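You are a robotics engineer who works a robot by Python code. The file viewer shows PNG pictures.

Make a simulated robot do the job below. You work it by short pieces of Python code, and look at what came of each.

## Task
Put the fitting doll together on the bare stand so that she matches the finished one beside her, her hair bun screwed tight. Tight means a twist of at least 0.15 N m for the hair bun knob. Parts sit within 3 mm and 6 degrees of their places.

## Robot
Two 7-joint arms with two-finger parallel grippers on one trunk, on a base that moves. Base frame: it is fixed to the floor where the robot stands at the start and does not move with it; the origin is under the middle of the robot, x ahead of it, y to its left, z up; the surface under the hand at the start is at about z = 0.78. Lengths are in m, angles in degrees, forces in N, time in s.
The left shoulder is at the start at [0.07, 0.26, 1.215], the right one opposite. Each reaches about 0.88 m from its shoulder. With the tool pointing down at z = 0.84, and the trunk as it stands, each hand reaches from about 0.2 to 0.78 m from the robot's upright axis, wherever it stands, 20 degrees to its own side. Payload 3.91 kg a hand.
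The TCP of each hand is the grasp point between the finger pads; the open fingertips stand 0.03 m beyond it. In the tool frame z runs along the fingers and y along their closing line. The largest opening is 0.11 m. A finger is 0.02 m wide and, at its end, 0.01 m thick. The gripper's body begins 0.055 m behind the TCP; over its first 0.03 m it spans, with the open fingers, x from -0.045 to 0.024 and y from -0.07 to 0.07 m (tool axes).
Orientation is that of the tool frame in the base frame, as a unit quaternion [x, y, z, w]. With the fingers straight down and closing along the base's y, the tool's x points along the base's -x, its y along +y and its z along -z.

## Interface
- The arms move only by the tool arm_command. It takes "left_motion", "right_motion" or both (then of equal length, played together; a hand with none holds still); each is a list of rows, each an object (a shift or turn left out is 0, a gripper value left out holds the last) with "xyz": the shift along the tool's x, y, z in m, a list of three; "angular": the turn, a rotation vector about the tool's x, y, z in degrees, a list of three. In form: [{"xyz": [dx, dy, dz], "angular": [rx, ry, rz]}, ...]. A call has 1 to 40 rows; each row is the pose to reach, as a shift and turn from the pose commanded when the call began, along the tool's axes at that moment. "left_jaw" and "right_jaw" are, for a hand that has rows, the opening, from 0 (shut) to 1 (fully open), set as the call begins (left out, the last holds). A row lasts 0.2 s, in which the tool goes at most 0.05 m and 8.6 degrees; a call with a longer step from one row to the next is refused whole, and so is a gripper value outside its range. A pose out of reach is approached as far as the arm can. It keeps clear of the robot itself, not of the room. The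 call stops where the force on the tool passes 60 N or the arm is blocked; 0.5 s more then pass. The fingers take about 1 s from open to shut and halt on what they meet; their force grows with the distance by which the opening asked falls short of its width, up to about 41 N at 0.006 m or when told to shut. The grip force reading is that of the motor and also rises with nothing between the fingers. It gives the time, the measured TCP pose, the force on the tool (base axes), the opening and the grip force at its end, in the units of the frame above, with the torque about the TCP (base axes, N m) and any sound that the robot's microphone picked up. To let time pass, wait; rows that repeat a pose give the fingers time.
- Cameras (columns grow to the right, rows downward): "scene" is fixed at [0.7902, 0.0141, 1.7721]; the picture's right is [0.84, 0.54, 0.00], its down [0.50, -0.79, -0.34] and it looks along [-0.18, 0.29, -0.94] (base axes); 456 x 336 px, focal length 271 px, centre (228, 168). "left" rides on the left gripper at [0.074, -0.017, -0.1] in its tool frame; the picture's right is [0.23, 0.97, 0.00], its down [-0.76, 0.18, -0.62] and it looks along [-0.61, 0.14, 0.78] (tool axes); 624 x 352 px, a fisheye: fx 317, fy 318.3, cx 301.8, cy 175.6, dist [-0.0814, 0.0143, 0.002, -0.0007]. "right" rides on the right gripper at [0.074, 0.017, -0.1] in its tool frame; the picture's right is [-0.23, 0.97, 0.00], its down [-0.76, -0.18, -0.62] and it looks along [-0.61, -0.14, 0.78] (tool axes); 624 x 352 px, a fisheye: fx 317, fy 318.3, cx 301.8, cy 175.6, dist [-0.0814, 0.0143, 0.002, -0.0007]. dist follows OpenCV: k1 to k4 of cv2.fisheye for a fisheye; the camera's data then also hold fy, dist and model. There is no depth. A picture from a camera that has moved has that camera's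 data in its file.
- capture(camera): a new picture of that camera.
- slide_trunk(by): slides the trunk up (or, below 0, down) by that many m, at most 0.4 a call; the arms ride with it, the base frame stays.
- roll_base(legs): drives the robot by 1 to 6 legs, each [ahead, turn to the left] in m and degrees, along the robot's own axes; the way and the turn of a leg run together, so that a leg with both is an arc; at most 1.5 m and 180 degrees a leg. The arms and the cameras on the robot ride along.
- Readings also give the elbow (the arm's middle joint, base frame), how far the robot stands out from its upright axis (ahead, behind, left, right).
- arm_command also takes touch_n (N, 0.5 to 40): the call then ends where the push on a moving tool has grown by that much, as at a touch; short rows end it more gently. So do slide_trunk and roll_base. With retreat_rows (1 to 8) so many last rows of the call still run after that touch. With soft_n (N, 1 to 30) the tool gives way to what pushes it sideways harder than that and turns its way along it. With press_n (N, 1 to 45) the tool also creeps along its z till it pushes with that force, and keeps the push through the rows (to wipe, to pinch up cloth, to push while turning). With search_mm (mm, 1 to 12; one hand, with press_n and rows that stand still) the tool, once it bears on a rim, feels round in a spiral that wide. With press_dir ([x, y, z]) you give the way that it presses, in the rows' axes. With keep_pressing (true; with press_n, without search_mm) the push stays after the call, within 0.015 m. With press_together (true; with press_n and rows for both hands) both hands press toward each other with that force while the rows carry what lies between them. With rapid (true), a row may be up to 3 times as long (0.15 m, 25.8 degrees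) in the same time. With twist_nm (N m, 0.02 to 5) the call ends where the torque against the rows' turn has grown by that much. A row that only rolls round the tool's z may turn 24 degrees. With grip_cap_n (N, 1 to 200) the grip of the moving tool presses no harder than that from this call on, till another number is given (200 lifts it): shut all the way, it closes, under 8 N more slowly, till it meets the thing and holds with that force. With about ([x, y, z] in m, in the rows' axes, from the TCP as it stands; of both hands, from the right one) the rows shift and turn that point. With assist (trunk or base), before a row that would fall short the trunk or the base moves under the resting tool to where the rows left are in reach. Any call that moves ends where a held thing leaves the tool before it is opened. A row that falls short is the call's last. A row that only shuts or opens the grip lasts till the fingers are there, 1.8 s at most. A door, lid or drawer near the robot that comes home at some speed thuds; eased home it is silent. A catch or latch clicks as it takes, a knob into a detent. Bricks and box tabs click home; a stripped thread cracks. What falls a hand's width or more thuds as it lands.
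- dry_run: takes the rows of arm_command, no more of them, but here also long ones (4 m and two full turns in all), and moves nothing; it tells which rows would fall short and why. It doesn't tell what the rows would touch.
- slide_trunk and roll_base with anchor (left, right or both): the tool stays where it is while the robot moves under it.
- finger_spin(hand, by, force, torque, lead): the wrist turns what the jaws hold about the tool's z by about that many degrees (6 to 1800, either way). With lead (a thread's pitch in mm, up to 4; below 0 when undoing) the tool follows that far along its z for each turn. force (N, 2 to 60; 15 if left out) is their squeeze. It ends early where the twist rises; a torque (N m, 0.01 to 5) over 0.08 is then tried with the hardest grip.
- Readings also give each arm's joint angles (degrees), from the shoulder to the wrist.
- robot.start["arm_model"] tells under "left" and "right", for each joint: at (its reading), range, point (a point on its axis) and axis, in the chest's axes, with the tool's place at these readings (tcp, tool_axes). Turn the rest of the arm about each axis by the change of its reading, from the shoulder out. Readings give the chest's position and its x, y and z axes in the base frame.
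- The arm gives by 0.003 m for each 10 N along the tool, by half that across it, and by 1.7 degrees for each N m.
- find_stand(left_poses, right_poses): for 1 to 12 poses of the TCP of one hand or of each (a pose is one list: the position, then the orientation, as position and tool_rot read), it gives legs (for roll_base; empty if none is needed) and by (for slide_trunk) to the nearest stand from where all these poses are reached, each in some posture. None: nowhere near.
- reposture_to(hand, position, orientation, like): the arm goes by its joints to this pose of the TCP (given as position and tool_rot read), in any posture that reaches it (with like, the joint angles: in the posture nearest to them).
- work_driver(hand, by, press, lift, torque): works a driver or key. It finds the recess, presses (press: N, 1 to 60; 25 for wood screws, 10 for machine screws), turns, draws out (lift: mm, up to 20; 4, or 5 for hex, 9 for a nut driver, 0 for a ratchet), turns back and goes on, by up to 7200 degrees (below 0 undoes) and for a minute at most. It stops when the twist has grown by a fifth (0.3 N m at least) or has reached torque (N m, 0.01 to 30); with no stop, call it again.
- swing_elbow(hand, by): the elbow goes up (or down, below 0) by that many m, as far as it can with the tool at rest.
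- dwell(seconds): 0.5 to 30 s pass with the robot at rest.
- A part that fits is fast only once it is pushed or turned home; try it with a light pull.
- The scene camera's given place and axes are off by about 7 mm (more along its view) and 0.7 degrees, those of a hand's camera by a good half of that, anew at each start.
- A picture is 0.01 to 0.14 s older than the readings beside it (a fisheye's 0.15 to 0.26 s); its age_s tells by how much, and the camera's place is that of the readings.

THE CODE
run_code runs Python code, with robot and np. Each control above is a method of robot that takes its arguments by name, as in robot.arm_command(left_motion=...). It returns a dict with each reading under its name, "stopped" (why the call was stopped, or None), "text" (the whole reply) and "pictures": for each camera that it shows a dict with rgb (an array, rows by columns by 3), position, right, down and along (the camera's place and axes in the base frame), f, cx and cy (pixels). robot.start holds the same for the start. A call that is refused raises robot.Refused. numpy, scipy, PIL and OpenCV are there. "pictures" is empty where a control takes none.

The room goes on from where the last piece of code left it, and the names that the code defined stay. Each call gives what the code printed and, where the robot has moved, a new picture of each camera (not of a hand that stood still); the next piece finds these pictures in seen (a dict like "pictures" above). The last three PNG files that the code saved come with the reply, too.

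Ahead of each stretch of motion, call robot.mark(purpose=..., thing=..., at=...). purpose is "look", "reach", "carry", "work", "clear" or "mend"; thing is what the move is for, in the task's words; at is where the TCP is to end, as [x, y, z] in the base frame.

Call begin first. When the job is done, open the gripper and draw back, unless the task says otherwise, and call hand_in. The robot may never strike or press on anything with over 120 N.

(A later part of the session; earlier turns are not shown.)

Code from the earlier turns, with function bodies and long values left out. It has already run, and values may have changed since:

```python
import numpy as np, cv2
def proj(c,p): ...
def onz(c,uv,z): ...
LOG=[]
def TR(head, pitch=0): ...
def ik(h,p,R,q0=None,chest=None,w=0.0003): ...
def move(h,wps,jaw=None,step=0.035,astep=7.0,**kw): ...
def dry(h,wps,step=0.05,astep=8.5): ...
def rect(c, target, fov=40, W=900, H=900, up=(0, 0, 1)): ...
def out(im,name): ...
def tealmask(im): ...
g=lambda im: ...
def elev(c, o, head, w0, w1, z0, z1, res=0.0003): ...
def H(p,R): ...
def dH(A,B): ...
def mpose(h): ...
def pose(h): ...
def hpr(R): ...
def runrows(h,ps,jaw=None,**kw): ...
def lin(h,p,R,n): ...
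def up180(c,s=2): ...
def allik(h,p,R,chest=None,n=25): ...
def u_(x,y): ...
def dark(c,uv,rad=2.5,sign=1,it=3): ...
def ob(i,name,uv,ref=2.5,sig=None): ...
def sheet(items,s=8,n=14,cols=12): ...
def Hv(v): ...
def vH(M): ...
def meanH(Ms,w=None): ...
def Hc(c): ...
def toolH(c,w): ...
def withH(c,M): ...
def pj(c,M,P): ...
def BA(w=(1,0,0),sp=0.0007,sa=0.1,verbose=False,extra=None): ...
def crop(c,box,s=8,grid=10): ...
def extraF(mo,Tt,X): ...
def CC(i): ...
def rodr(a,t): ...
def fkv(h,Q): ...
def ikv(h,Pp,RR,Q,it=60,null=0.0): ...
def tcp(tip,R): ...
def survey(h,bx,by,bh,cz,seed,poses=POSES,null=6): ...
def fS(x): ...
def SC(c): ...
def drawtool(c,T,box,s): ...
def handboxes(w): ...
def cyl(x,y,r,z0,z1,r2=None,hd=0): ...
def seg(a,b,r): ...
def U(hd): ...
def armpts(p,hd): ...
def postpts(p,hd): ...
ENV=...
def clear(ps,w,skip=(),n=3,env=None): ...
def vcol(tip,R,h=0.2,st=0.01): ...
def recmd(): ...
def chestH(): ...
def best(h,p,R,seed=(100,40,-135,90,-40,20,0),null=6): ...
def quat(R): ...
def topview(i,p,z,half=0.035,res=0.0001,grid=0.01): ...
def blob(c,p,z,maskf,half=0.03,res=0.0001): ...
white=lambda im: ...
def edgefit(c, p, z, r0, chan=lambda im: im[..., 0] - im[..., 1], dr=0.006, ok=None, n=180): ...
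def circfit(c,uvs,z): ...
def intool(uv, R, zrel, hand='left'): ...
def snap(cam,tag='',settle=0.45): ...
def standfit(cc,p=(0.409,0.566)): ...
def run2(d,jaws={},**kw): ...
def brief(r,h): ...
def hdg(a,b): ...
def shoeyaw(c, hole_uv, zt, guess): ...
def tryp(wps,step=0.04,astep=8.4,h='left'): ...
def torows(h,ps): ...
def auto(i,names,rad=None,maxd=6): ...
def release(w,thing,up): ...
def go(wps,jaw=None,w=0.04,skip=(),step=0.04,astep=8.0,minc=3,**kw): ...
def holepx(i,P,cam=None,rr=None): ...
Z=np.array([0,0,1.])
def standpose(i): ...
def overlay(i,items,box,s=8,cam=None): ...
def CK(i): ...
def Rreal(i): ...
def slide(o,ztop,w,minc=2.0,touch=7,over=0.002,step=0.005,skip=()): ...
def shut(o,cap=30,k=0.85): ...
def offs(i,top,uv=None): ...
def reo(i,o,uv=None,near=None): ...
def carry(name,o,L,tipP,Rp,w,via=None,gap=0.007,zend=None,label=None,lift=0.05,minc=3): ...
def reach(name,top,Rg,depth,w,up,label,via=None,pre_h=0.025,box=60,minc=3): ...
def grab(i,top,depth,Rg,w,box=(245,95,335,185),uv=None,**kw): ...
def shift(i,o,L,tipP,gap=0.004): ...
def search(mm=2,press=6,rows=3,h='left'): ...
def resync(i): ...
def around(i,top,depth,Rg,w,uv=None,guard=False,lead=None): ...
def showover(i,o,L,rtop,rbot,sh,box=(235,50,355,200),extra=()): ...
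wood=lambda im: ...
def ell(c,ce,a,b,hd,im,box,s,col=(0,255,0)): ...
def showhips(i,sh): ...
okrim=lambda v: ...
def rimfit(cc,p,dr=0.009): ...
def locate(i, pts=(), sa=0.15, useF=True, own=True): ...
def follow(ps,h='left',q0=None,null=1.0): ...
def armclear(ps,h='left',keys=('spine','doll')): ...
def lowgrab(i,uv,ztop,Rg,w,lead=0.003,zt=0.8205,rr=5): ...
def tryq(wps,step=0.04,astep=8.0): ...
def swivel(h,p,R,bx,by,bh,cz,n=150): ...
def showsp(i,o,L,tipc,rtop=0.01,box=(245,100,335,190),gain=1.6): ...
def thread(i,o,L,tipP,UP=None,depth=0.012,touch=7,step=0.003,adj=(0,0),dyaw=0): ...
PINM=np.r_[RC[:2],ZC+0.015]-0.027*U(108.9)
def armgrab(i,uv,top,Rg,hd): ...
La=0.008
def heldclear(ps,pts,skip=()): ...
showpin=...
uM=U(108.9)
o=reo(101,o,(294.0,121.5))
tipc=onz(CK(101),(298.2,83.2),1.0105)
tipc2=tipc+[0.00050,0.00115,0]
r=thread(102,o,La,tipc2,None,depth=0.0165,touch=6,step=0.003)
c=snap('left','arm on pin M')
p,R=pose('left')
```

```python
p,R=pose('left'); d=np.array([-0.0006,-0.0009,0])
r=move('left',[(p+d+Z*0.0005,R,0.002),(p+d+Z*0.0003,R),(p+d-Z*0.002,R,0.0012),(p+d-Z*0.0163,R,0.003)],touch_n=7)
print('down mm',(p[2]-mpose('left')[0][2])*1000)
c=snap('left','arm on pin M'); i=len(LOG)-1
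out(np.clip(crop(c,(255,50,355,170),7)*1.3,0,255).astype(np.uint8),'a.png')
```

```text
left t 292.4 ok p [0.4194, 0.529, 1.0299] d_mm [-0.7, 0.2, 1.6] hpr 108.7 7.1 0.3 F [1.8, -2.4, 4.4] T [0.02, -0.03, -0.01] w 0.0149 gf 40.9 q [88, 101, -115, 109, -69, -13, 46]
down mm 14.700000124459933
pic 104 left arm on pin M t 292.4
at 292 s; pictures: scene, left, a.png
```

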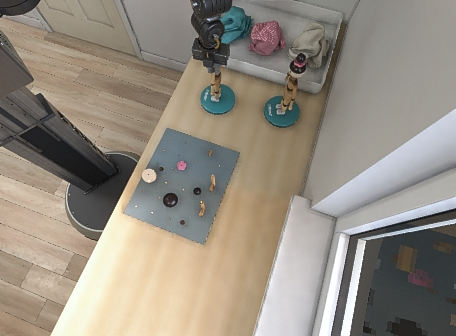

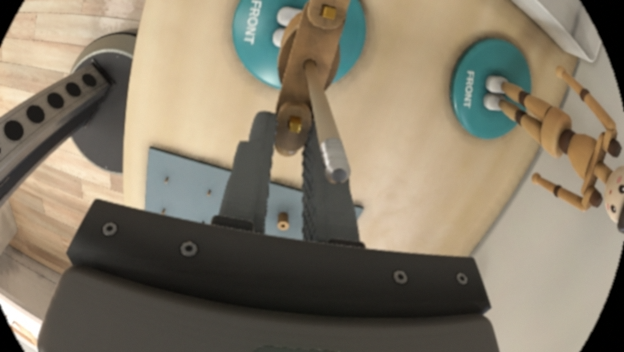

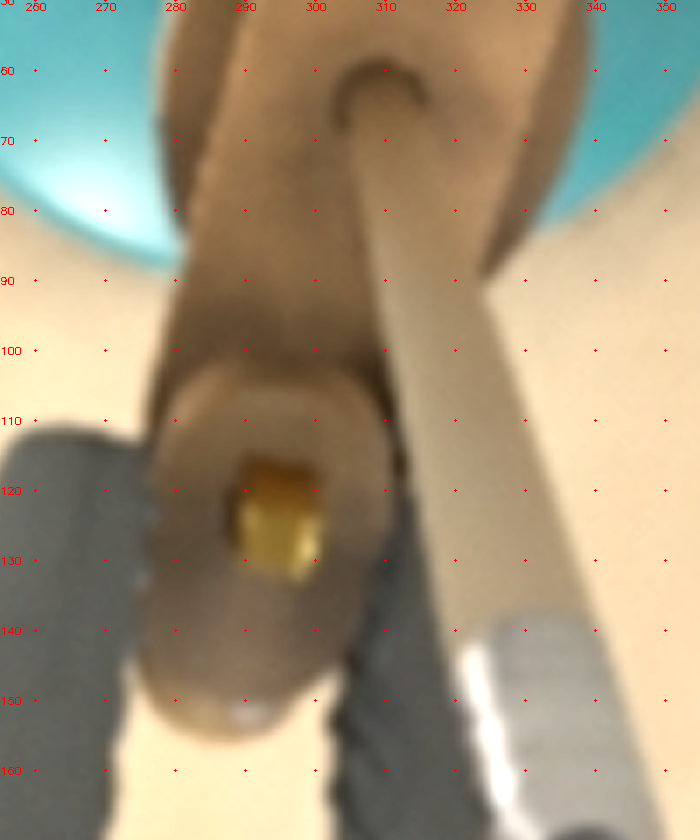

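```python
out(np.clip(crop(LOG[104],(300,0,360,40),12)*1.2,0,255).astype(np.uint8),'a.png')
def barhd(i,uvP,uvM,z=1.0105):
    a=onz(CK(i),uvP,z); b=onz(CK(i),uvM,z); d=a-b; return a.round(4),b.round(4),round(np.degrees(np.arctan2(d[1],d[0])),1),round(np.linalg.norm(d),4)
print(barhd(104,(329,12.5),(294.7,127.3)))
print(onz(CK(102),(323,9.3),1.0105),tipc2)
```

```text
(array([0.4017, 0.5918, 1.0105]), array([0.4166, 0.5406, 1.0105]), np.float64(106.2), np.float64(0.0533))
[0.40108408 0.59206726 1.0105    ] [0.4174292 0.5407491 1.0105   ]
at 292 s; pictures: a.png
```

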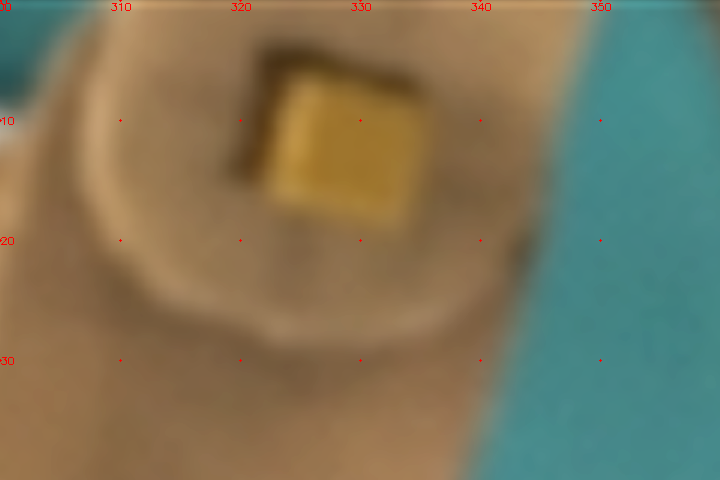

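```python
p,R=pose('left'); q=p+0.0012*R[:,1]-0.0005*uM+Z*0.0008
r=runrows('left',[(q,R)]*2)
c=snap('left','squared'); i=len(LOG)-1
out(np.hstack([np.clip(crop(c,(305,0,350,35),10)*1.2,0,255).astype(np.uint8),np.clip(crop(c,(272,108,317,143),10)*1.4,0,255).astype(np.uint8)]),'a.png')
```

```text
left t 292.9 ok p [0.4199, 0.5289, 1.0298] d_mm [-1.5, 0.1, 0.7] hpr 108.7 7.1 0.1 F [-0.9, -1.7, 3.2] T [0.01, 0.01, 0.0] w 0.0149 gf 41.5 q [87, 101, -115, 109, -69, -13, 46]
pic 105 left squared t 292.9
at 293 s; pictures: scene, a.png
```

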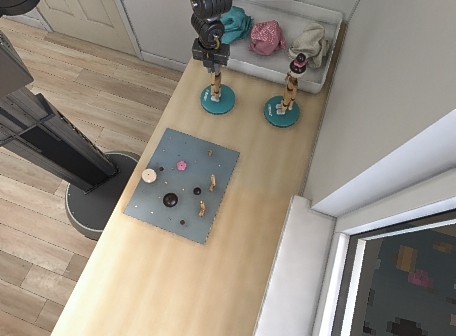

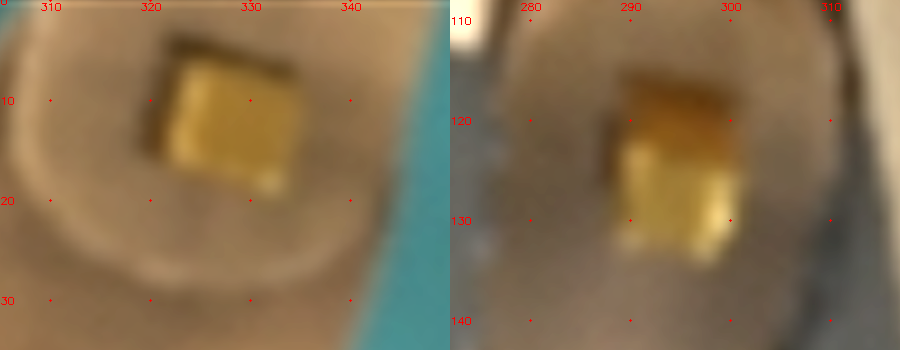

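```python
print(barhd(105,(328.5,12.5),(294.8,128.3)))
def gam(im,g=0.55): return (255*(im/255.0)**g).astype(np.uint8)
a=gam(crop(LOG[100],(195,125,245,165),10)); b=gam(crop(LOG[99],(190,122,240,162),10))
out(np.hstack([a,b]),'a.png')
cap1=np.array([0.398,0.183,0.797]); cap2=np.array([0.583,0.056,0.797])
L=[]
for k,c in enumerate(LOG):
    if c['cam']!='left': continue
    for nm,P_ in (('cap1',cap1),('cap2',cap2)):
        cc=CK(k); uv=proj(cc,P_)[0]; d=np.linalg.norm(np.array(cc['position'])-P_)
        if 10<uv[0]<610 and 10<uv[1]<200 and d<0.2: L.append((nm,k,uv.round(0).tolist(),round(d,3)))
print(L)
```

```text
(array([0.403 , 0.5916, 1.0105]), array([0.4184, 0.5398, 1.0105]), np.float64(106.6), np.float64(0.054))
[('cap2', 75, [331.0, 184.0], np.float64(0.199))]
at 293 s; pictures: a.png
```

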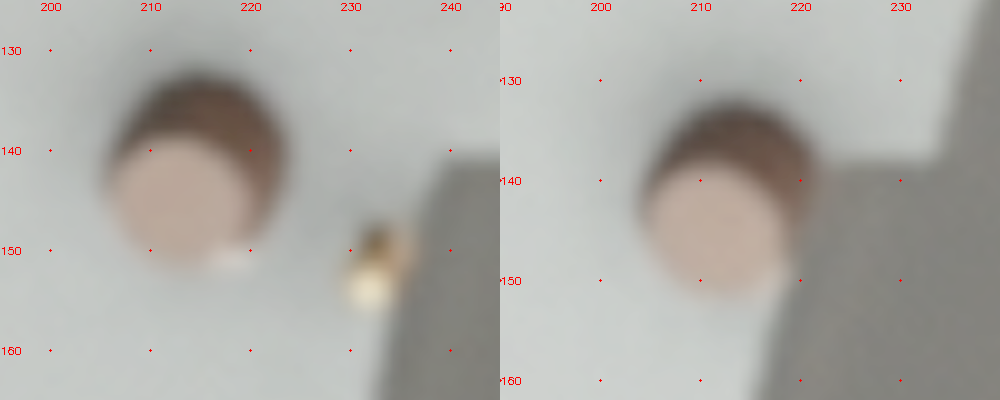

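```python
for z in (0.796,0.798,0.80): print(z,onz(CK(100),(212.3,145.2),z).round(4),onz(CK(99),(211.4,144.9),z).round(4))
for z in (0.787,0.79): print(z,onz(CK(100),(214.7,141.3),z).round(4))
ENV['armOnM']=armpts(np.r_[PINM[:2],1.0035],288.9)
top2=np.array([0.5845,0.055,0.798]); Rg2=TR(100,7)
p0,R0=pose('left'); pre2=tcp(top2+Z*0.022,Rg2)
w2=[(p0+Z*0.008-uM*0.002,R0,0.01),(p0+Z*0.02-uM*0.012,R0,0.02),(p0+Z*0.022-uM*0.07,R0),(np.array([0.50,0.30,1.0]),TR(106,7)),(np.array([0.555,0.13,0.925]),TR(102,7)),(pre2+[-0.006,0.02,0.032],Rg2),(pre2+[-0.001,0.003,0.014],Rg2,0.03),(pre2+Z*0.005,Rg2),(pre2+Z*0.001,Rg2),(pre2,Rg2),(pre2,Rg2)]
ps,ok=tryp(w2,0.045,8.3); print(clear(ps[1:],0.028,n=5)); print(pre2, armclear(ps))
print(clear([(pre2-Z*0.03,Rg2)],0.028,n=5))
```

```text
0.796 [0.5896 0.0534 0.796 ] [0.5898 0.0536 0.796 ]
0.798 [0.5897 0.0545 0.798 ] [0.5899 0.0547 0.798 ]
0.8 [0.5898 0.0557 0.8   ] [0.59   0.0559 0.8   ]
0.787 [0.59   0.0528 0.787 ]
0.79 [0.5902 0.0544 0.79  ]
20 every row is in reach
[('chestOn', 'finger', 16.9), ('armOnM', 'finger', 17.4), ('pegs', 'finger', 20.1), ('cap2', 'finger', 22.4), ('spine', 'body', 32.9)]
[0.58513487 0.05139946 0.84977638] ({'spine': 87, 'doll': 220}, [68.0, 16.0, -116.0, 58.0, -59.0, -4.0, 77.0])
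[('pegs', 'finger', -3.1), ('cap2', 'finger', 5.2), ('postA', 'finger', 40.8), ('hair', 'finger', 43.0), ('postB', 'cam', 97.9)]
at 293 s; pictures: scene
```

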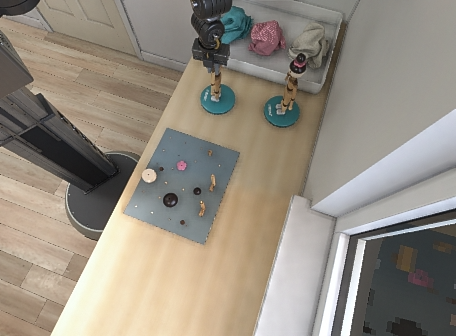

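```python
print(onz(CK(100),(232.3,153.2),0.797),onz(CK(100),(233.5,149.5),0.7857))
L=[]
for k,c in enumerate(LOG):
    if c['cam']!='left': continue
    cc=CK(k); uv=proj(cc,cap1)[0]; d=np.linalg.norm(np.array(cc['position'])-cap1)
    if 10<uv[0]<610 and 10<uv[1]<200 and d<0.3: L.append((k,c['tag'],uv.round(0).tolist(),round(float(d),3)))
print(L)
E=ENV['pegs']; print(np.unique((E.reshape(-1,48,3).mean(1)).round(3),axis=0) if len(E)%48==0 else len(E))
```

```text
[0.60834438 0.05392852 0.797     ] [0.60844445 0.05141586 0.7857    ]
[(25, 'pre shoeA', [276.0, 176.0], 0.225), (83, 'pre chest', [444.0, 67.0], 0.257), (84, 'around', [485.0, 73.0], 0.211), (85, 'gripped', [484.0, 72.0], 0.211)]
[[0.362 0.247 0.793]
 [0.374 0.19  0.793]
 [0.397 0.076 0.793]
 [0.424 0.261 0.793]
 [0.436 0.204 0.793]
 [0.449 0.142 0.793]
 [0.46  0.085 0.793]
 [0.479 0.333 0.793]
 [0.514 0.161 0.793]
 [0.541 0.041 0.793]
 [0.6   0.054 0.793]]
at 293 s; pictures: none, as the robot has not moved
```

```python
a=topview(85,cap1,0.797,0.06,0.00025); b=topview(25,cap1,0.797,0.06,0.00025)
out(np.hstack([a,b]),'a.png')
out(gam(crop(LOG[85],(440,20,600,140),6),0.8),'b.png')
```

```text
at 293 s; pictures: a.png, b.png
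```

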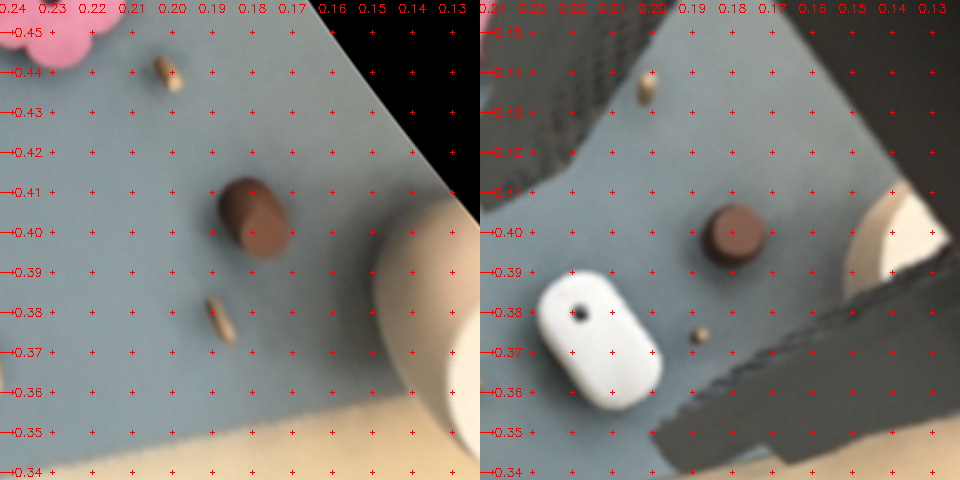

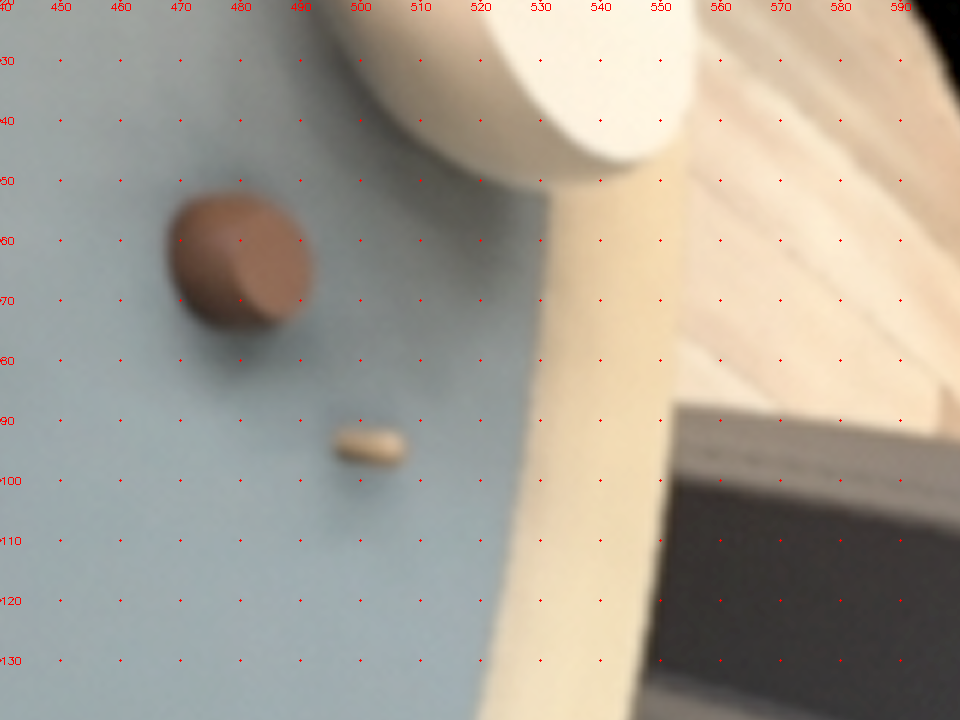

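```python
E=ENV['pegs'].reshape(-1,48,3); E[-1]+=np.r_[0.6068,0.0548,0]-np.r_[E[-1].mean(0)[:2],0]
E[1]+=np.r_[0.3742,0.1875,0]-np.r_[E[1].mean(0)[:2],0]; ENV['pegs']=E.reshape(-1,3)
top2=np.array([0.5882,0.0562,0.7975]); cap1=np.array([0.3993,0.1785,0.7975])
ENV['cap2']=cyl(top2[0],top2[1],0.0075,0.786,0.7975); ENV['cap1']=cyl(cap1[0],cap1[1],0.0075,0.786,0.7975)
Rg2=TR(155,7)
p0,R0=pose('left'); pre2=tcp(top2+Z*0.020+0.002*U(155),Rg2)
w2=[(p0+Z*0.008-uM*0.002,R0,0.01),(p0+Z*0.02-uM*0.012,R0,0.02),(p0+Z*0.022-uM*0.07,R0),(np.array([0.50,0.30,1.0]),TR(122,7)),(np.array([0.555,0.125,0.935]),TR(145,7)),(pre2+[-0.006,0.012,0.036],Rg2),(pre2+[-0.001,0.002,0.014],Rg2,0.03),(pre2+Z*0.005,Rg2),(pre2+Z*0.001,Rg2),(pre2,Rg2),(pre2,Rg2)]
ps,ok=tryp(w2,0.045,8.3); print(clear(ps[1:],0.028,n=5)); print(pre2, armclear(ps))
print(clear([(np.r_[pre2[:2],0.821],Rg2)],0.026,n=5),clear([(np.r_[pre2[:2],0.821],Rg2)],0.015,n=3))
```

```text
20 every row is in reach
[('chestOn', 'finger', 16.9), ('armOnM', 'finger', 17.4), ('cap2', 'finger', 19.6), ('pegs', 'finger', 19.9), ('spine', 'body', 32.9)]
[0.58970092 0.05550011 0.84727638] ({'spine': 87, 'doll': 220}, [66.0, 17.0, -113.0, 52.0, -59.0, 3.0, 124.0])
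[('cap2', 'finger', 5.5), ('pegs', 'finger', 8.4), ('postA', 'body', 30.9), ('hair', 'finger', 58.6), ('bun', 'finger', 84.9)] [('cap2', 'finger', 0.0), ('pegs', 'finger', 6.1), ('postA', 'body', 30.9)]
at 293 s; pictures: scene
```

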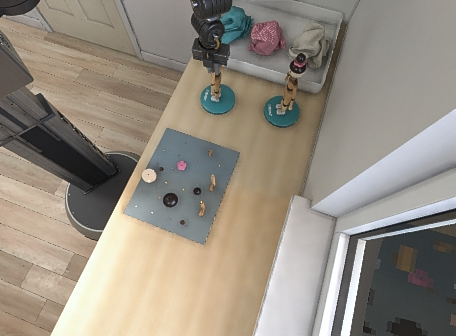

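```python
p0,R0=release(0.028,'second arm',0.022)
robot.mark(purpose='reach',thing='shoulder cap',at=np.r_[pre2[:2],0.821].tolist())
r=go(w2,jaw=0.028/0.11,w=0.028,step=0.045,astep=8.3)
c=snap('left','pre cap2'); i=len(LOG)-1; uv=proj(CK(i),top2)[0]; print(uv.round(1))
out(gam(crop(c,(uv[0]-50,uv[1]-40,uv[0]+50,uv[1]+50),8),0.7),'a.png')
```

```text
left t 293.9 ok p [0.4212, 0.5294, 1.0287] d_mm [-0.2, 0.6, -0.4] hpr 108.7 7.2 0.0 F [0.0, -0.5, -0.7] T [0.03, 0.03, 0.0] w 0.0278 gf 0.1 q [87, 100, -115, 108, -69, -13, 46]
20 every row is in reach
[('chestOn', 'finger', 16.9), ('armOnM', 'finger', 17.4), ('cap2', 'finger', 19.6)]
left t 298.0 ok p [0.5883, 0.0553, 0.846] d_mm [-1.4, -0.2, -1.3] hpr 154.5 6.9 0.2 F [-0.2, -0.7, -1.1] T [-0.03, -0.01, -0.01] w 0.0278 gf 0.0 q [65, 18, -109, 52, -61, 0, 122]
pic 106 left pre cap2 t 298.0
[289.2 121.3]
at 298 s; pictures: scene, left, a.png
```

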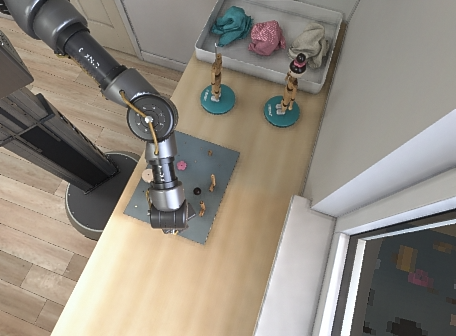

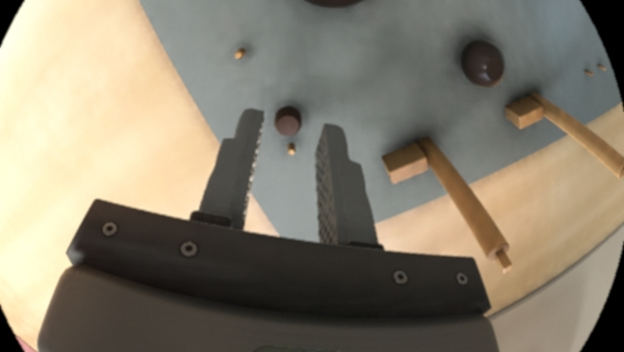

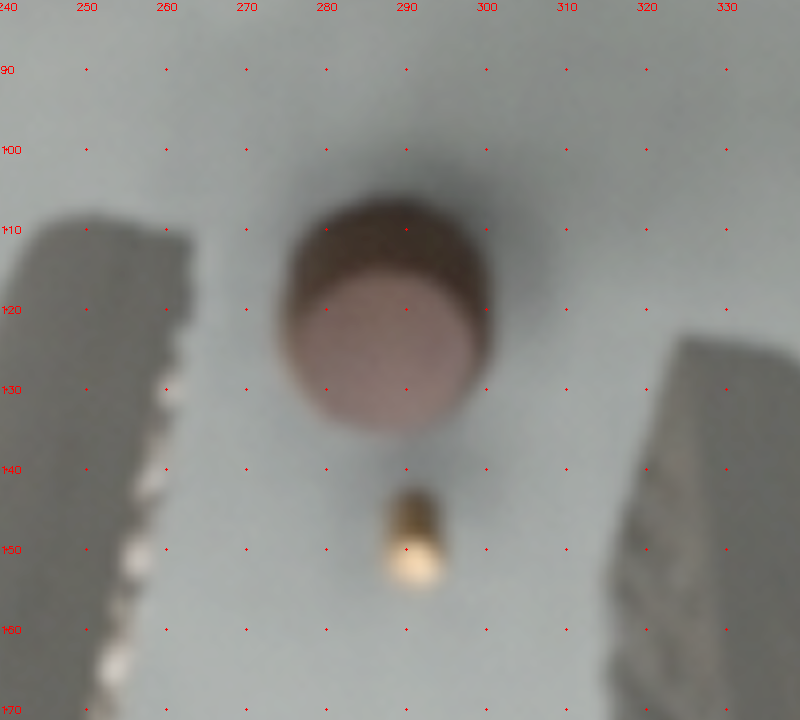

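```python
print(onz(CK(106),(287.5,125.2),0.7985),onz(CK(106),(291,151.7),0.797))
t2=lowgrab(106,(287.5,125.2),0.7975,Rg2,0.026,lead=0.002,zt=0.8205); i=len(LOG)-1
print(proj(CK(i),t2)[0].round(1))
out(gam(crop(LOG[i],(240,90,340,190),8),0.7),'a.png')
```

```text
[0.58985137 0.05482406 0.7985    ] [0.60706478 0.05269188 0.797     ]
[0.5898 0.0548 0.7987] [0.5911 0.0538 0.8217]
left t 299.7 ok p [0.5902, 0.0541, 0.8212] d_mm [-0.9, 0.3, -0.5] hpr 154.5 6.9 0.2 F [0.2, 1.2, -0.2] T [-0.03, -0.02, -0.03] w 0.0263 gf 0.0 q [62, 14, -110, 44, -59, 2, 119]
pic 107 left around t 299.7
[289.6 142.9]
at 300 s; pictures: scene, left, a.png
```

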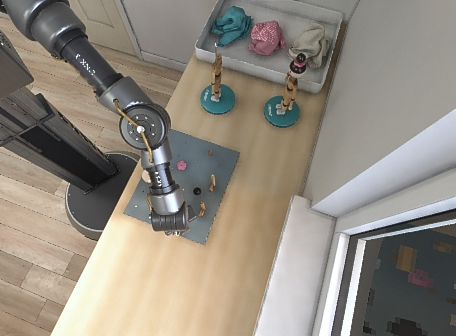

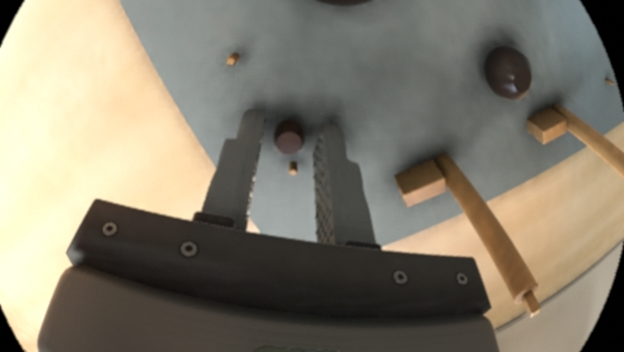

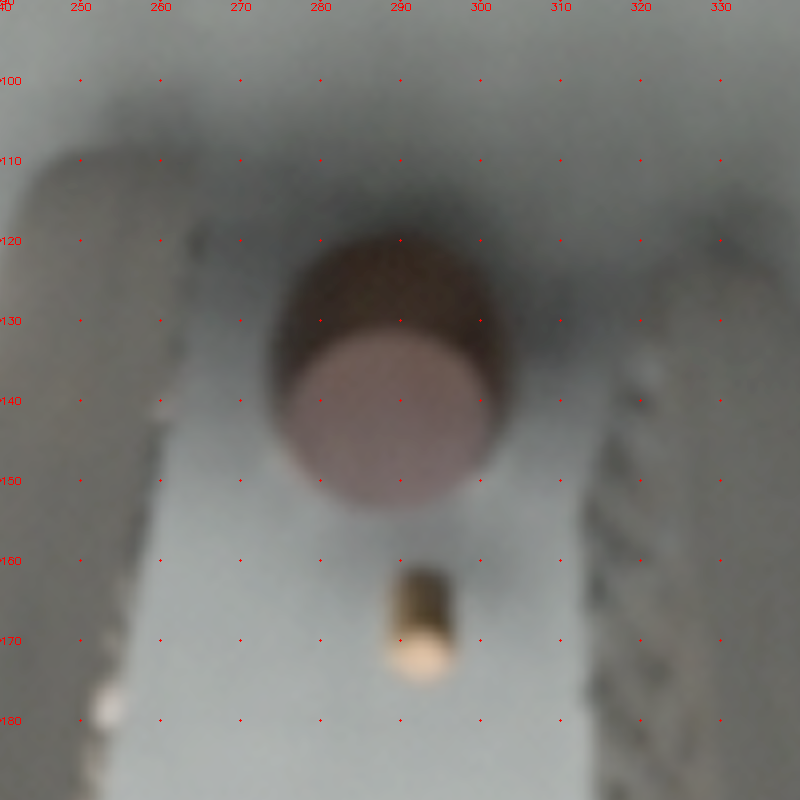

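```python
o=offs(107,t2,(288.7,142.6))
i=shut(o,cap=200)
out(gam(crop(LOG[i],(240,90,340,190),8),0.6),'a.png')
```

```text
px [288.7 142.6] in tool mm [-1.1 -0.2 23. ]
left t 300.5 ok p [0.5903, 0.054, 0.821] d_mm [-0.6, 0.6, -0.7] hpr 154.6 6.9 0.2 F [-0.1, 0.5, 0.9] T [0.0, 0.01, 0.01] w 0.0146 gf 40.5 q [62, 14, -110, 44, -59, 2, 119]
pic 108 left gripped t 300.5
at 301 s; pictures: scene, left, a.png
```

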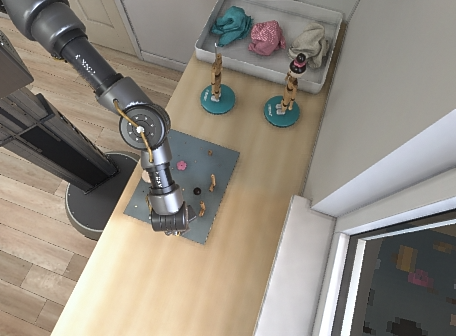

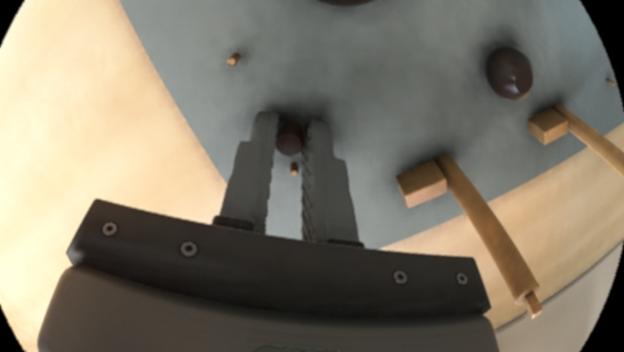

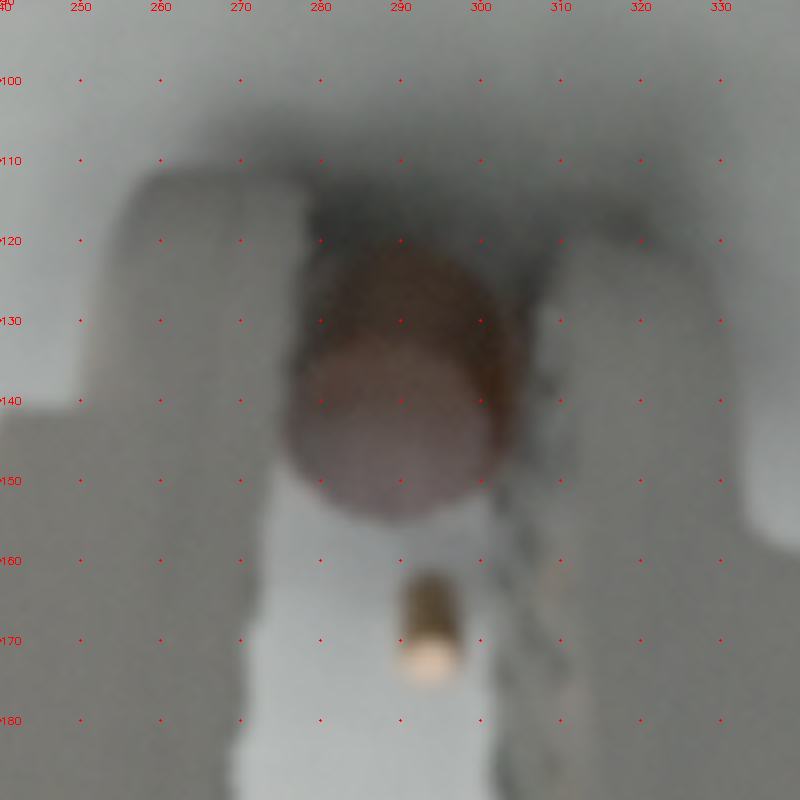

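```python
o=reo(108,o,(288.7,143.8)); UP=Rreal(108).T@Z; Lc=0.012
ENV.pop('cap2',None)
RpA=TR(108.9,7)
ptC=PINM+Z*(Lc+0.005)-RpA@o; pvC=ptC-uM*0.018; print(ptC)
p0,R0=pose('left')
robot.mark(purpose='carry',thing='shoulder cap',at=(ptC-Z*0.012).tolist())
r=move('left',[(p0+Z*0.014,R0,0.007),(p0+Z*0.04,R0,0.026),(p0+Z*0.048,R0),(p0+Z*0.05,R0)])
c=snap('left','cap lifted'); i=len(LOG)-1
out(gam(crop(LOG[i],(250,70,340,170),9),0.7),'a.png')
```

```text
px [288.7 143.8] in tool mm [-1.7 -0.1 23. ]
[0.41817359 0.53935745 1.05029778]
left t 301.9 ok p [0.5894, 0.0529, 0.871] d_mm [-1.5, -0.5, -0.7] hpr 154.6 6.9 0.2 F [-0.1, -0.1, -0.2] T [-0.01, 0.01, 0.0] w 0.0146 gf 41.2 q [68, 20, -109, 58, -63, -1, 126]
pic 109 left cap lifted t 301.9
at 302 s; pictures: scene, left, a.png
```

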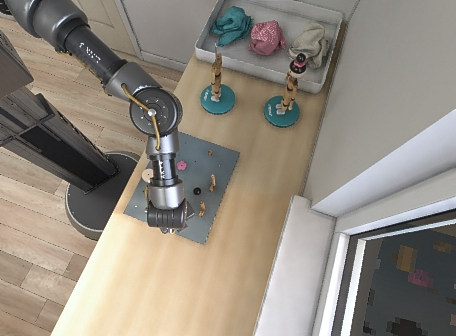

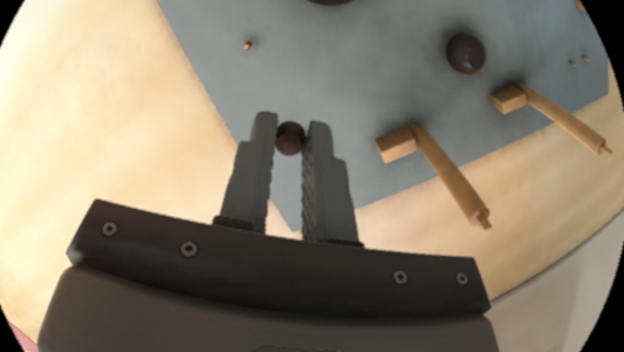

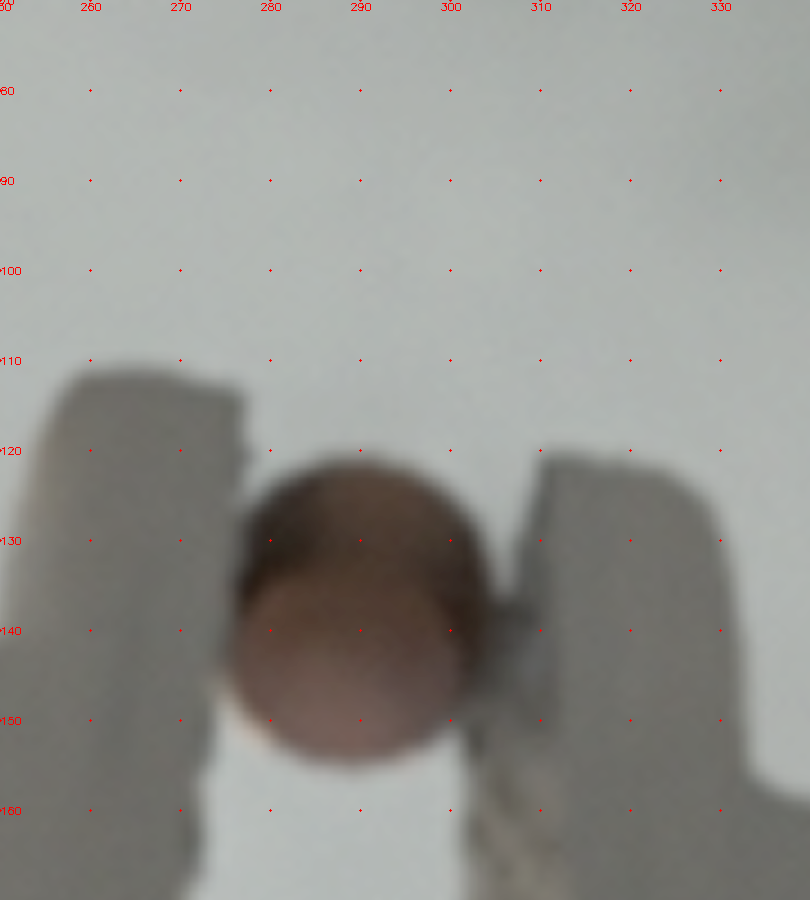

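```python
wC=[(np.array([0.572,0.075,0.93]),TR(148,7)),(np.array([0.53,0.22,1.01]),TR(130,7)),(np.array([0.47,0.39,1.052]),TR(112,7)),(pvC-uM*0.05+Z*0.005,RpA),(pvC-uM*0.015+Z*0.002,RpA,0.035),(pvC-uM*0.003,RpA),(pvC,RpA),(pvC,RpA)]
r=go(wC,w=0.016,step=0.045)
c=snap('left','cap before pin M'); i=len(LOG)-1
print(proj(CK(i),PINM)[0].round(1))
out(gam(crop(LOG[i],(255,50,355,165),8),0.7),'a.png')
```

```text
19 every row is in reach
[('chestOn', 'finger', 12.3), ('armOnM', 'finger', 15.3), ('spine', 'body', 28.4)]
left t 305.9 ok p [0.4244, 0.5239, 1.0488] d_mm [0.4, 1.6, -1.5] hpr 108.9 7.1 0.1 F [0.0, 0.3, -0.2] T [-0.04, 0.04, -0.02] w 0.0146 gf 40.9 q [86, 101, -108, 111, -74, -12, 48]
pic 110 left cap before pin M t 305.9
[296.3  97.6]
at 306 s; pictures: scene, left, a.png
```

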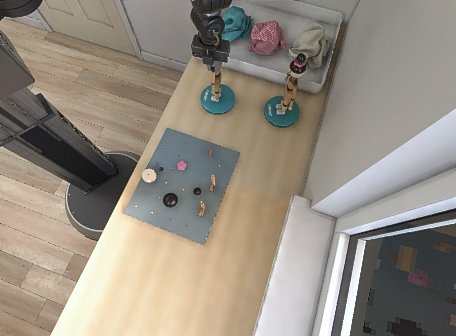

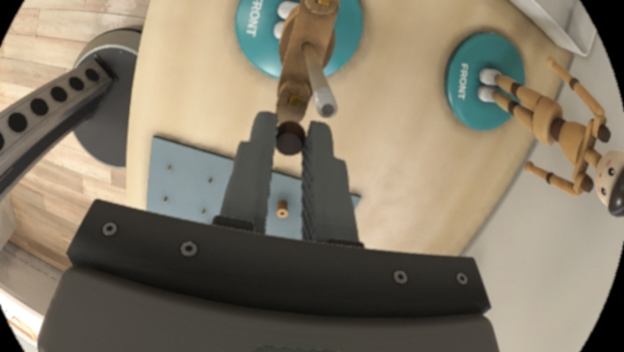

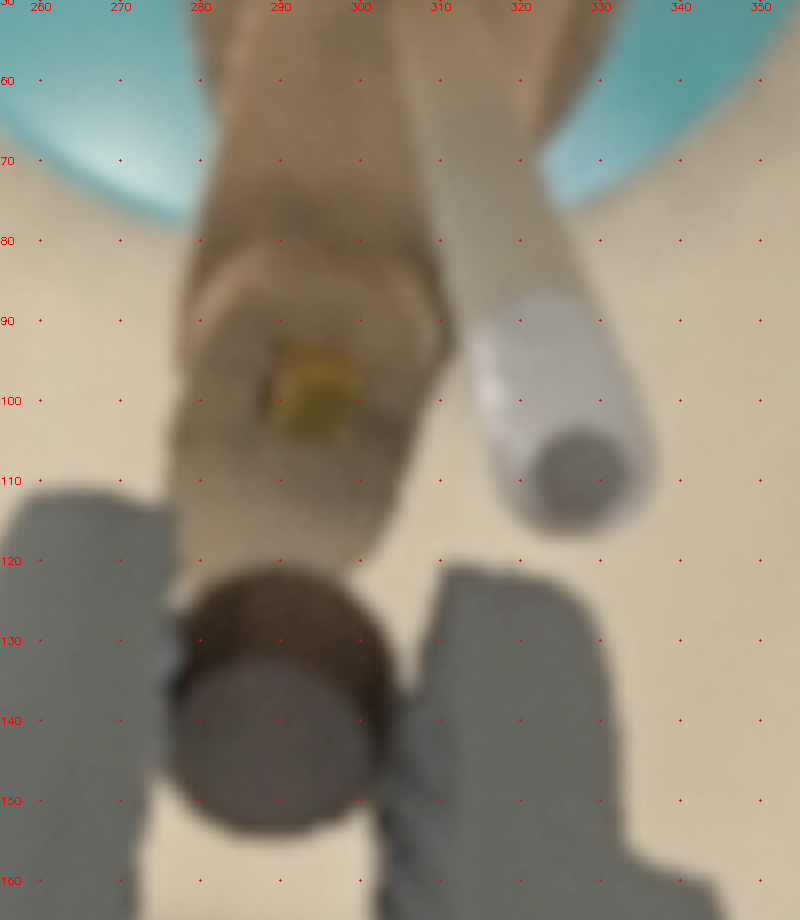

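```python
o=reo(110,o,(288.7,143.3)); Lc=0.0115
tipc=onz(CK(110),(294.3,101.0),1.0108); sp0=onz(CK(110),(327.6,109),1.0945); print(tipc,sp0)
print(dH(LOG[110]['cmd'],locate(110)))
i=shift(110,o,Lc,tipc,gap=0.004)
print(dH(LOG[i]['cmd'],locate(i)))
out(gam(crop(LOG[i],(255,60,365,215),6),0.7),'a.png')
```

```text
px [288.7 143.3] in tool mm [-1.4 -0.1 23. ]
[0.41775402 0.53845659 1.0108    ] [0.41017286 0.56421907 1.0945    ]
locate: tool - cmd mm [-0.5  1.9 -0.8] rot [-0.01  0.04 -0.04] sd [0.5 0.7 0.3] n 86 158 pt res []
([1.87, 0.11, 1.08], [-0.05, 0.14, -0.03])
shift mm [-5.7 14.8 -5. ]
left t 307.0 ok p [0.419, 0.5377, 1.0485] d_mm [0.7, 0.6, -0.8] hpr 108.9 7.1 0.1 F [0.1, 0.3, 0.0] T [0.01, -0.02, 0.05] w 0.0146 gf 40.9 q [86, 103, -108, 109, -74, -12, 45]
pic 111 left shifted t 307.0
locate: tool - cmd mm [ 0.7  1.  -0.8] rot [-0.01  0.08  0.04] sd [0.5 0.7 0.3] n 93 159 pt res []
([0.6, 0.97, 0.91], [-0.03, 0.12, -0.08])
at 307 s; pictures: scene, left, a.png
```

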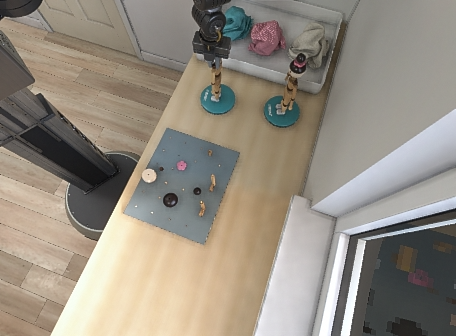

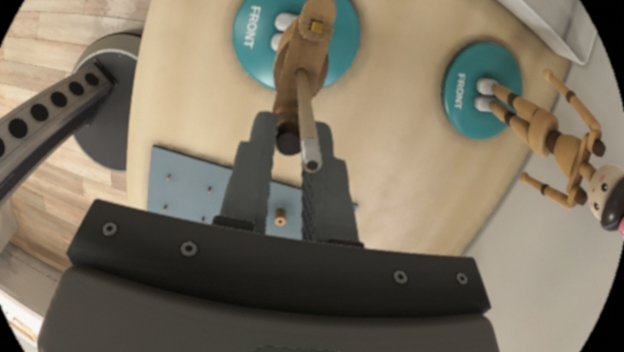

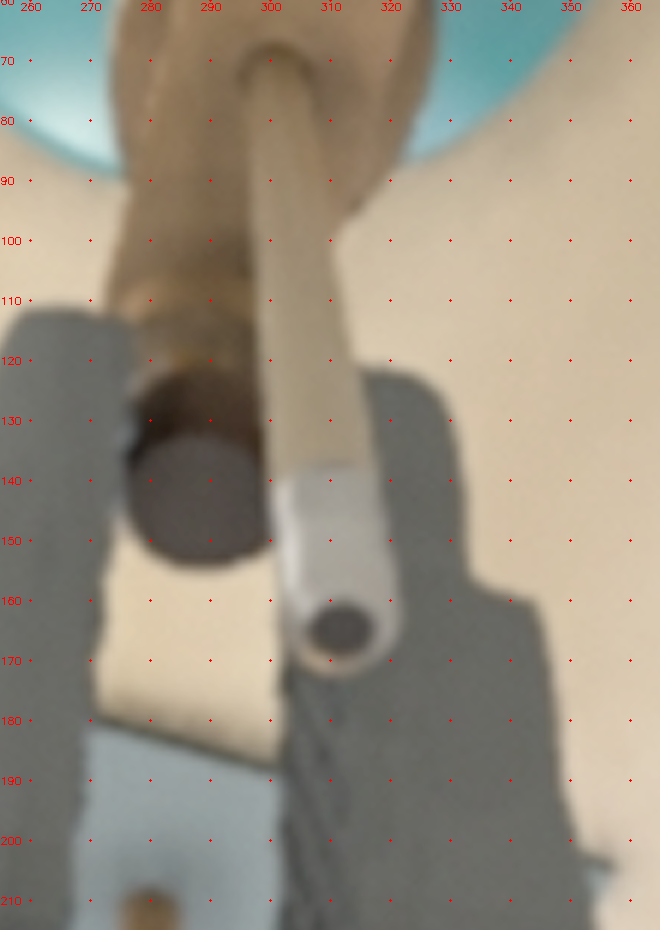

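```python
for z in (1.092,1.0935,1.095): print(z,((onz(CK(111),(311.8,165),z)-onz(CK(110),(327.6,109),z))*1000).round(2))
print(onz(CK(111),(301.3,72.3),0.9953)*1000)
out(np.hstack([gam(crop(LOG[110],(285,0,345,70),7),0.7),gam(crop(LOG[111],(285,10,345,80),7),0.7)]),'a.png')
p,R=pose('left'); print(p+Rreal(111)@o-Z*Lc, tipc)
print(proj(CK(111),tipc+[-0.0012,0.0009,-0.0075])[0])
```

```text
1.092 [-1.09  0.51  0.  ]
1.0935 [-1.2   0.83  0.  ]
1.095 [-1.3   1.15  0.  ]
[409.30652557 565.17857181 995.3       ]
[0.41776503 0.53845031 1.01479938] [0.41775402 0.53845659 1.0108    ]
[287.92588102 122.15315609]
at 307 s; pictures: a.png
```

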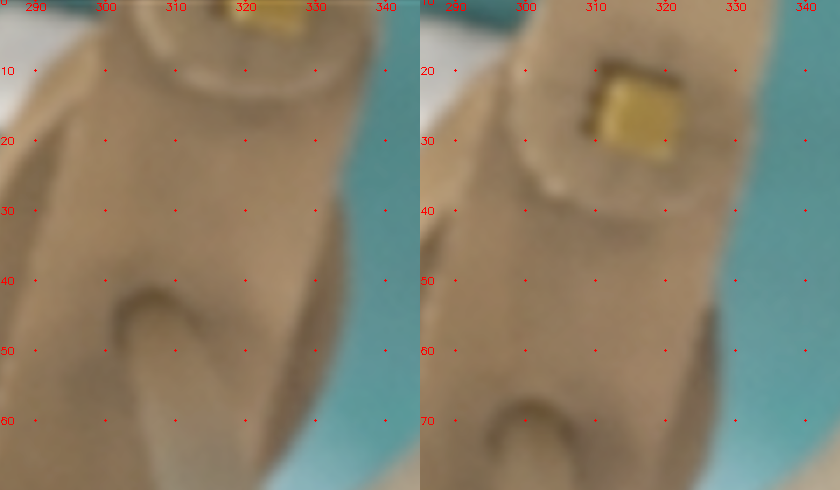

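```python
tipc2=tipc+[-0.0012,0.00085,0]
r=thread(111,o,Lc,tipc2,None,depth=0.0095,touch=7,step=0.002)
c=snap('left','cap on pin M'); i=len(LOG)-1
print(r['stopped']); print(r['text'][-600:])
out(gam(crop(LOG[i],(255,60,365,215),6),0.7),'a.png')
```

```text
foot to tip mm [-1.2  0.9 -4. ]
left t 309.2 ok p [0.4175, 0.538, 1.0382] d_mm [0.4, 0.0, 2.4] hpr 108.5 7.2 0.0 F [-0.1, 0.0, 4.3] T [0.03, 0.07, -0.02] w 0.0145 gf 41.2 q [84, 102, -110, 109, -70, -12, 44]
   > heard: snap
foot below tip mm 7.1
pic 112 left cap on pin M t 309.2
None
 [0.501, 0.865, 0.0, -0.001]
right_wrist_force: [0.0, -0.2, 0.8]
right_ft_torque: [0.01, 0.02, 0.01]
right_grip_width: 0.1098
right_gripper_force: 0.1
right_joint angles: [140.8, 42.7, -127.4, 117.1, -74.4, 31.7, -163.2]
right_elbow: [0.0853, -0.5631, 1.6256]
left joints allow a turn about the tool's z of: [210.0, -130.0]
trunk travel left (down, up): [-0.917, 0.023]
robot x, y, heading: [0.0014, 0.0012, -20.0]
stands out: [0.505, 0.284, 0.706, 0.579]
chest position: [0.0001, -0.0001, 1.4076]
chest axes: [[0.9394, -0.3427, 0.0001], [0.3427, 0.9394, 0.0005], [-0.0003, -0.0004, 1.0]]
heard: snap
at 309 s; pictures: scene, left, a.png
```

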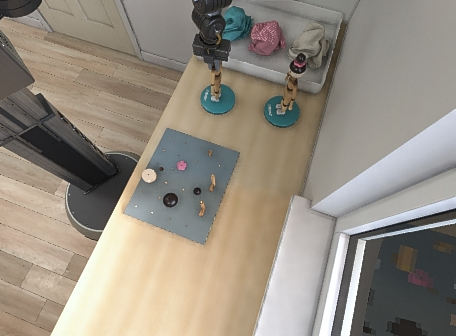

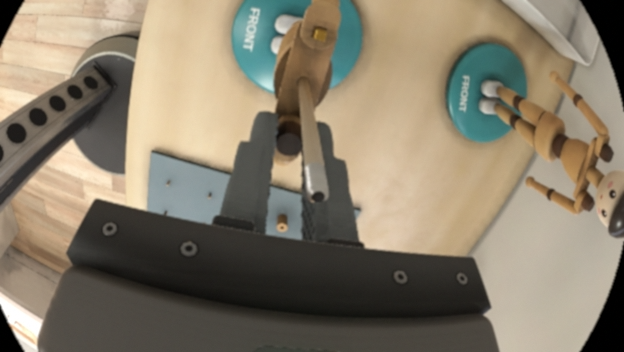

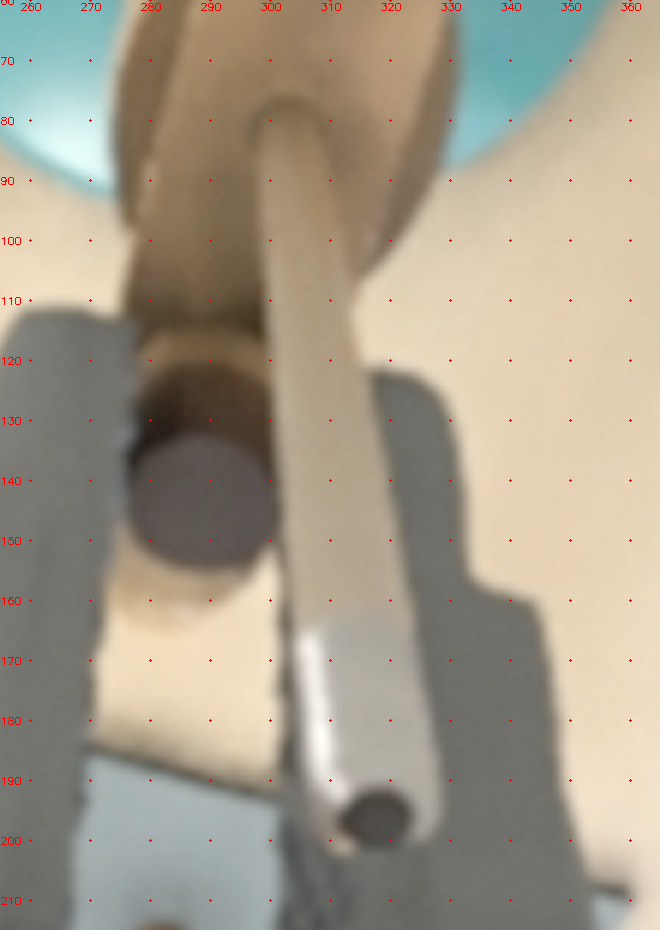

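```python
out(gam(crop(LOG[112],(295,15,345,55),14),0.8),'a.png')
p,R=pose('left'); capw=p+Rreal(112)@o; a=onz(CK(112),(319.8,34.6),1.0108-0.0024); d=a-capw; print(a,capw,np.degrees(np.arctan2(d[1],d[0])),np.linalg.norm(d[:2]))
ENV['capOnM']=cyl(PINM[0],PINM[1],0.0075,1.003,1.015)
res=[]
for hd in range(-100,30,5):
  for pit in (7,12,20):
    for lead in (-0.002,0,0.002,0.004):
        Rg=TR(hd,pit); pg=tcp(cap1+lead*U(hd),Rg); pg[2]=0.821
        cl=clear([(pg,Rg)],0.025,skip=('cap1',),n=2); cl2=clear([(pg,Rg)],0.015,skip=('cap1',),n=2)
        res.append((min(cl[0][2],cl2[0][2]),hd,pit,lead,cl))
res.sort(key=lambda x:-x[0])
for x in res[:14]: print(x)
```

```text
[0.40202136 0.59033138 1.0084    ] [0.41652663 0.53932814 1.01280191] 105.87569957235105 0.05302577634583158
(4.1, -80, 7, 0.004, [('pegs', 'finger', 4.1), ('head', 'finger', 4.5)])
(4.1, -60, 12, -0.002, [('head', 'finger', 4.1), ('pegs', 'finger', 4.2)])
(3.8, -75, 7, 0.002, [('pegs', 'finger', 3.8), ('head', 'finger', 4.7)])
(3.8, -60, 7, -0.002, [('head', 'finger', 3.8), ('pegs', 'finger', 5.0)])
(3.7, -70, 7, 0, [('pegs', 'finger', 3.7), ('head', 'finger', 4.9)])
(3.7, -65, 12, 0, [('head', 'finger', 3.7), ('pegs', 'finger', 4.7)])
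(3.6, -65, 20, 0, [('pegs', 'finger', 3.6), ('head', 'finger', 3.8)])
(3.5, -70, 20, 0.002, [('head', 'finger', 3.5), ('pegs', 'finger', 3.9)])
(3.4, -80, 12, 0.004, [('pegs', 'finger', 3.4), ('head', 'finger', 4.9)])
(3.4, -70, 12, 0.002, [('head', 'finger', 3.4), ('pegs', 'finger', 5.0)])
(3.4, -65, 7, -0.002, [('pegs', 'finger', 3.4), ('head', 'finger', 5.3)])
(3.4, -65, 7, 0, [('head', 'finger', 3.4), ('pegs', 'finger', 5.4)])
(3.1, -75, 12, 0.002, [('pegs', 'finger', 3.1), ('head', 'finger', 5.0)])
(3.1, -75, 20, 0.004, [('head', 'finger', 3.1), ('pegs', 'finger', 4.0)])
at 309 s; pictures: a.png
```

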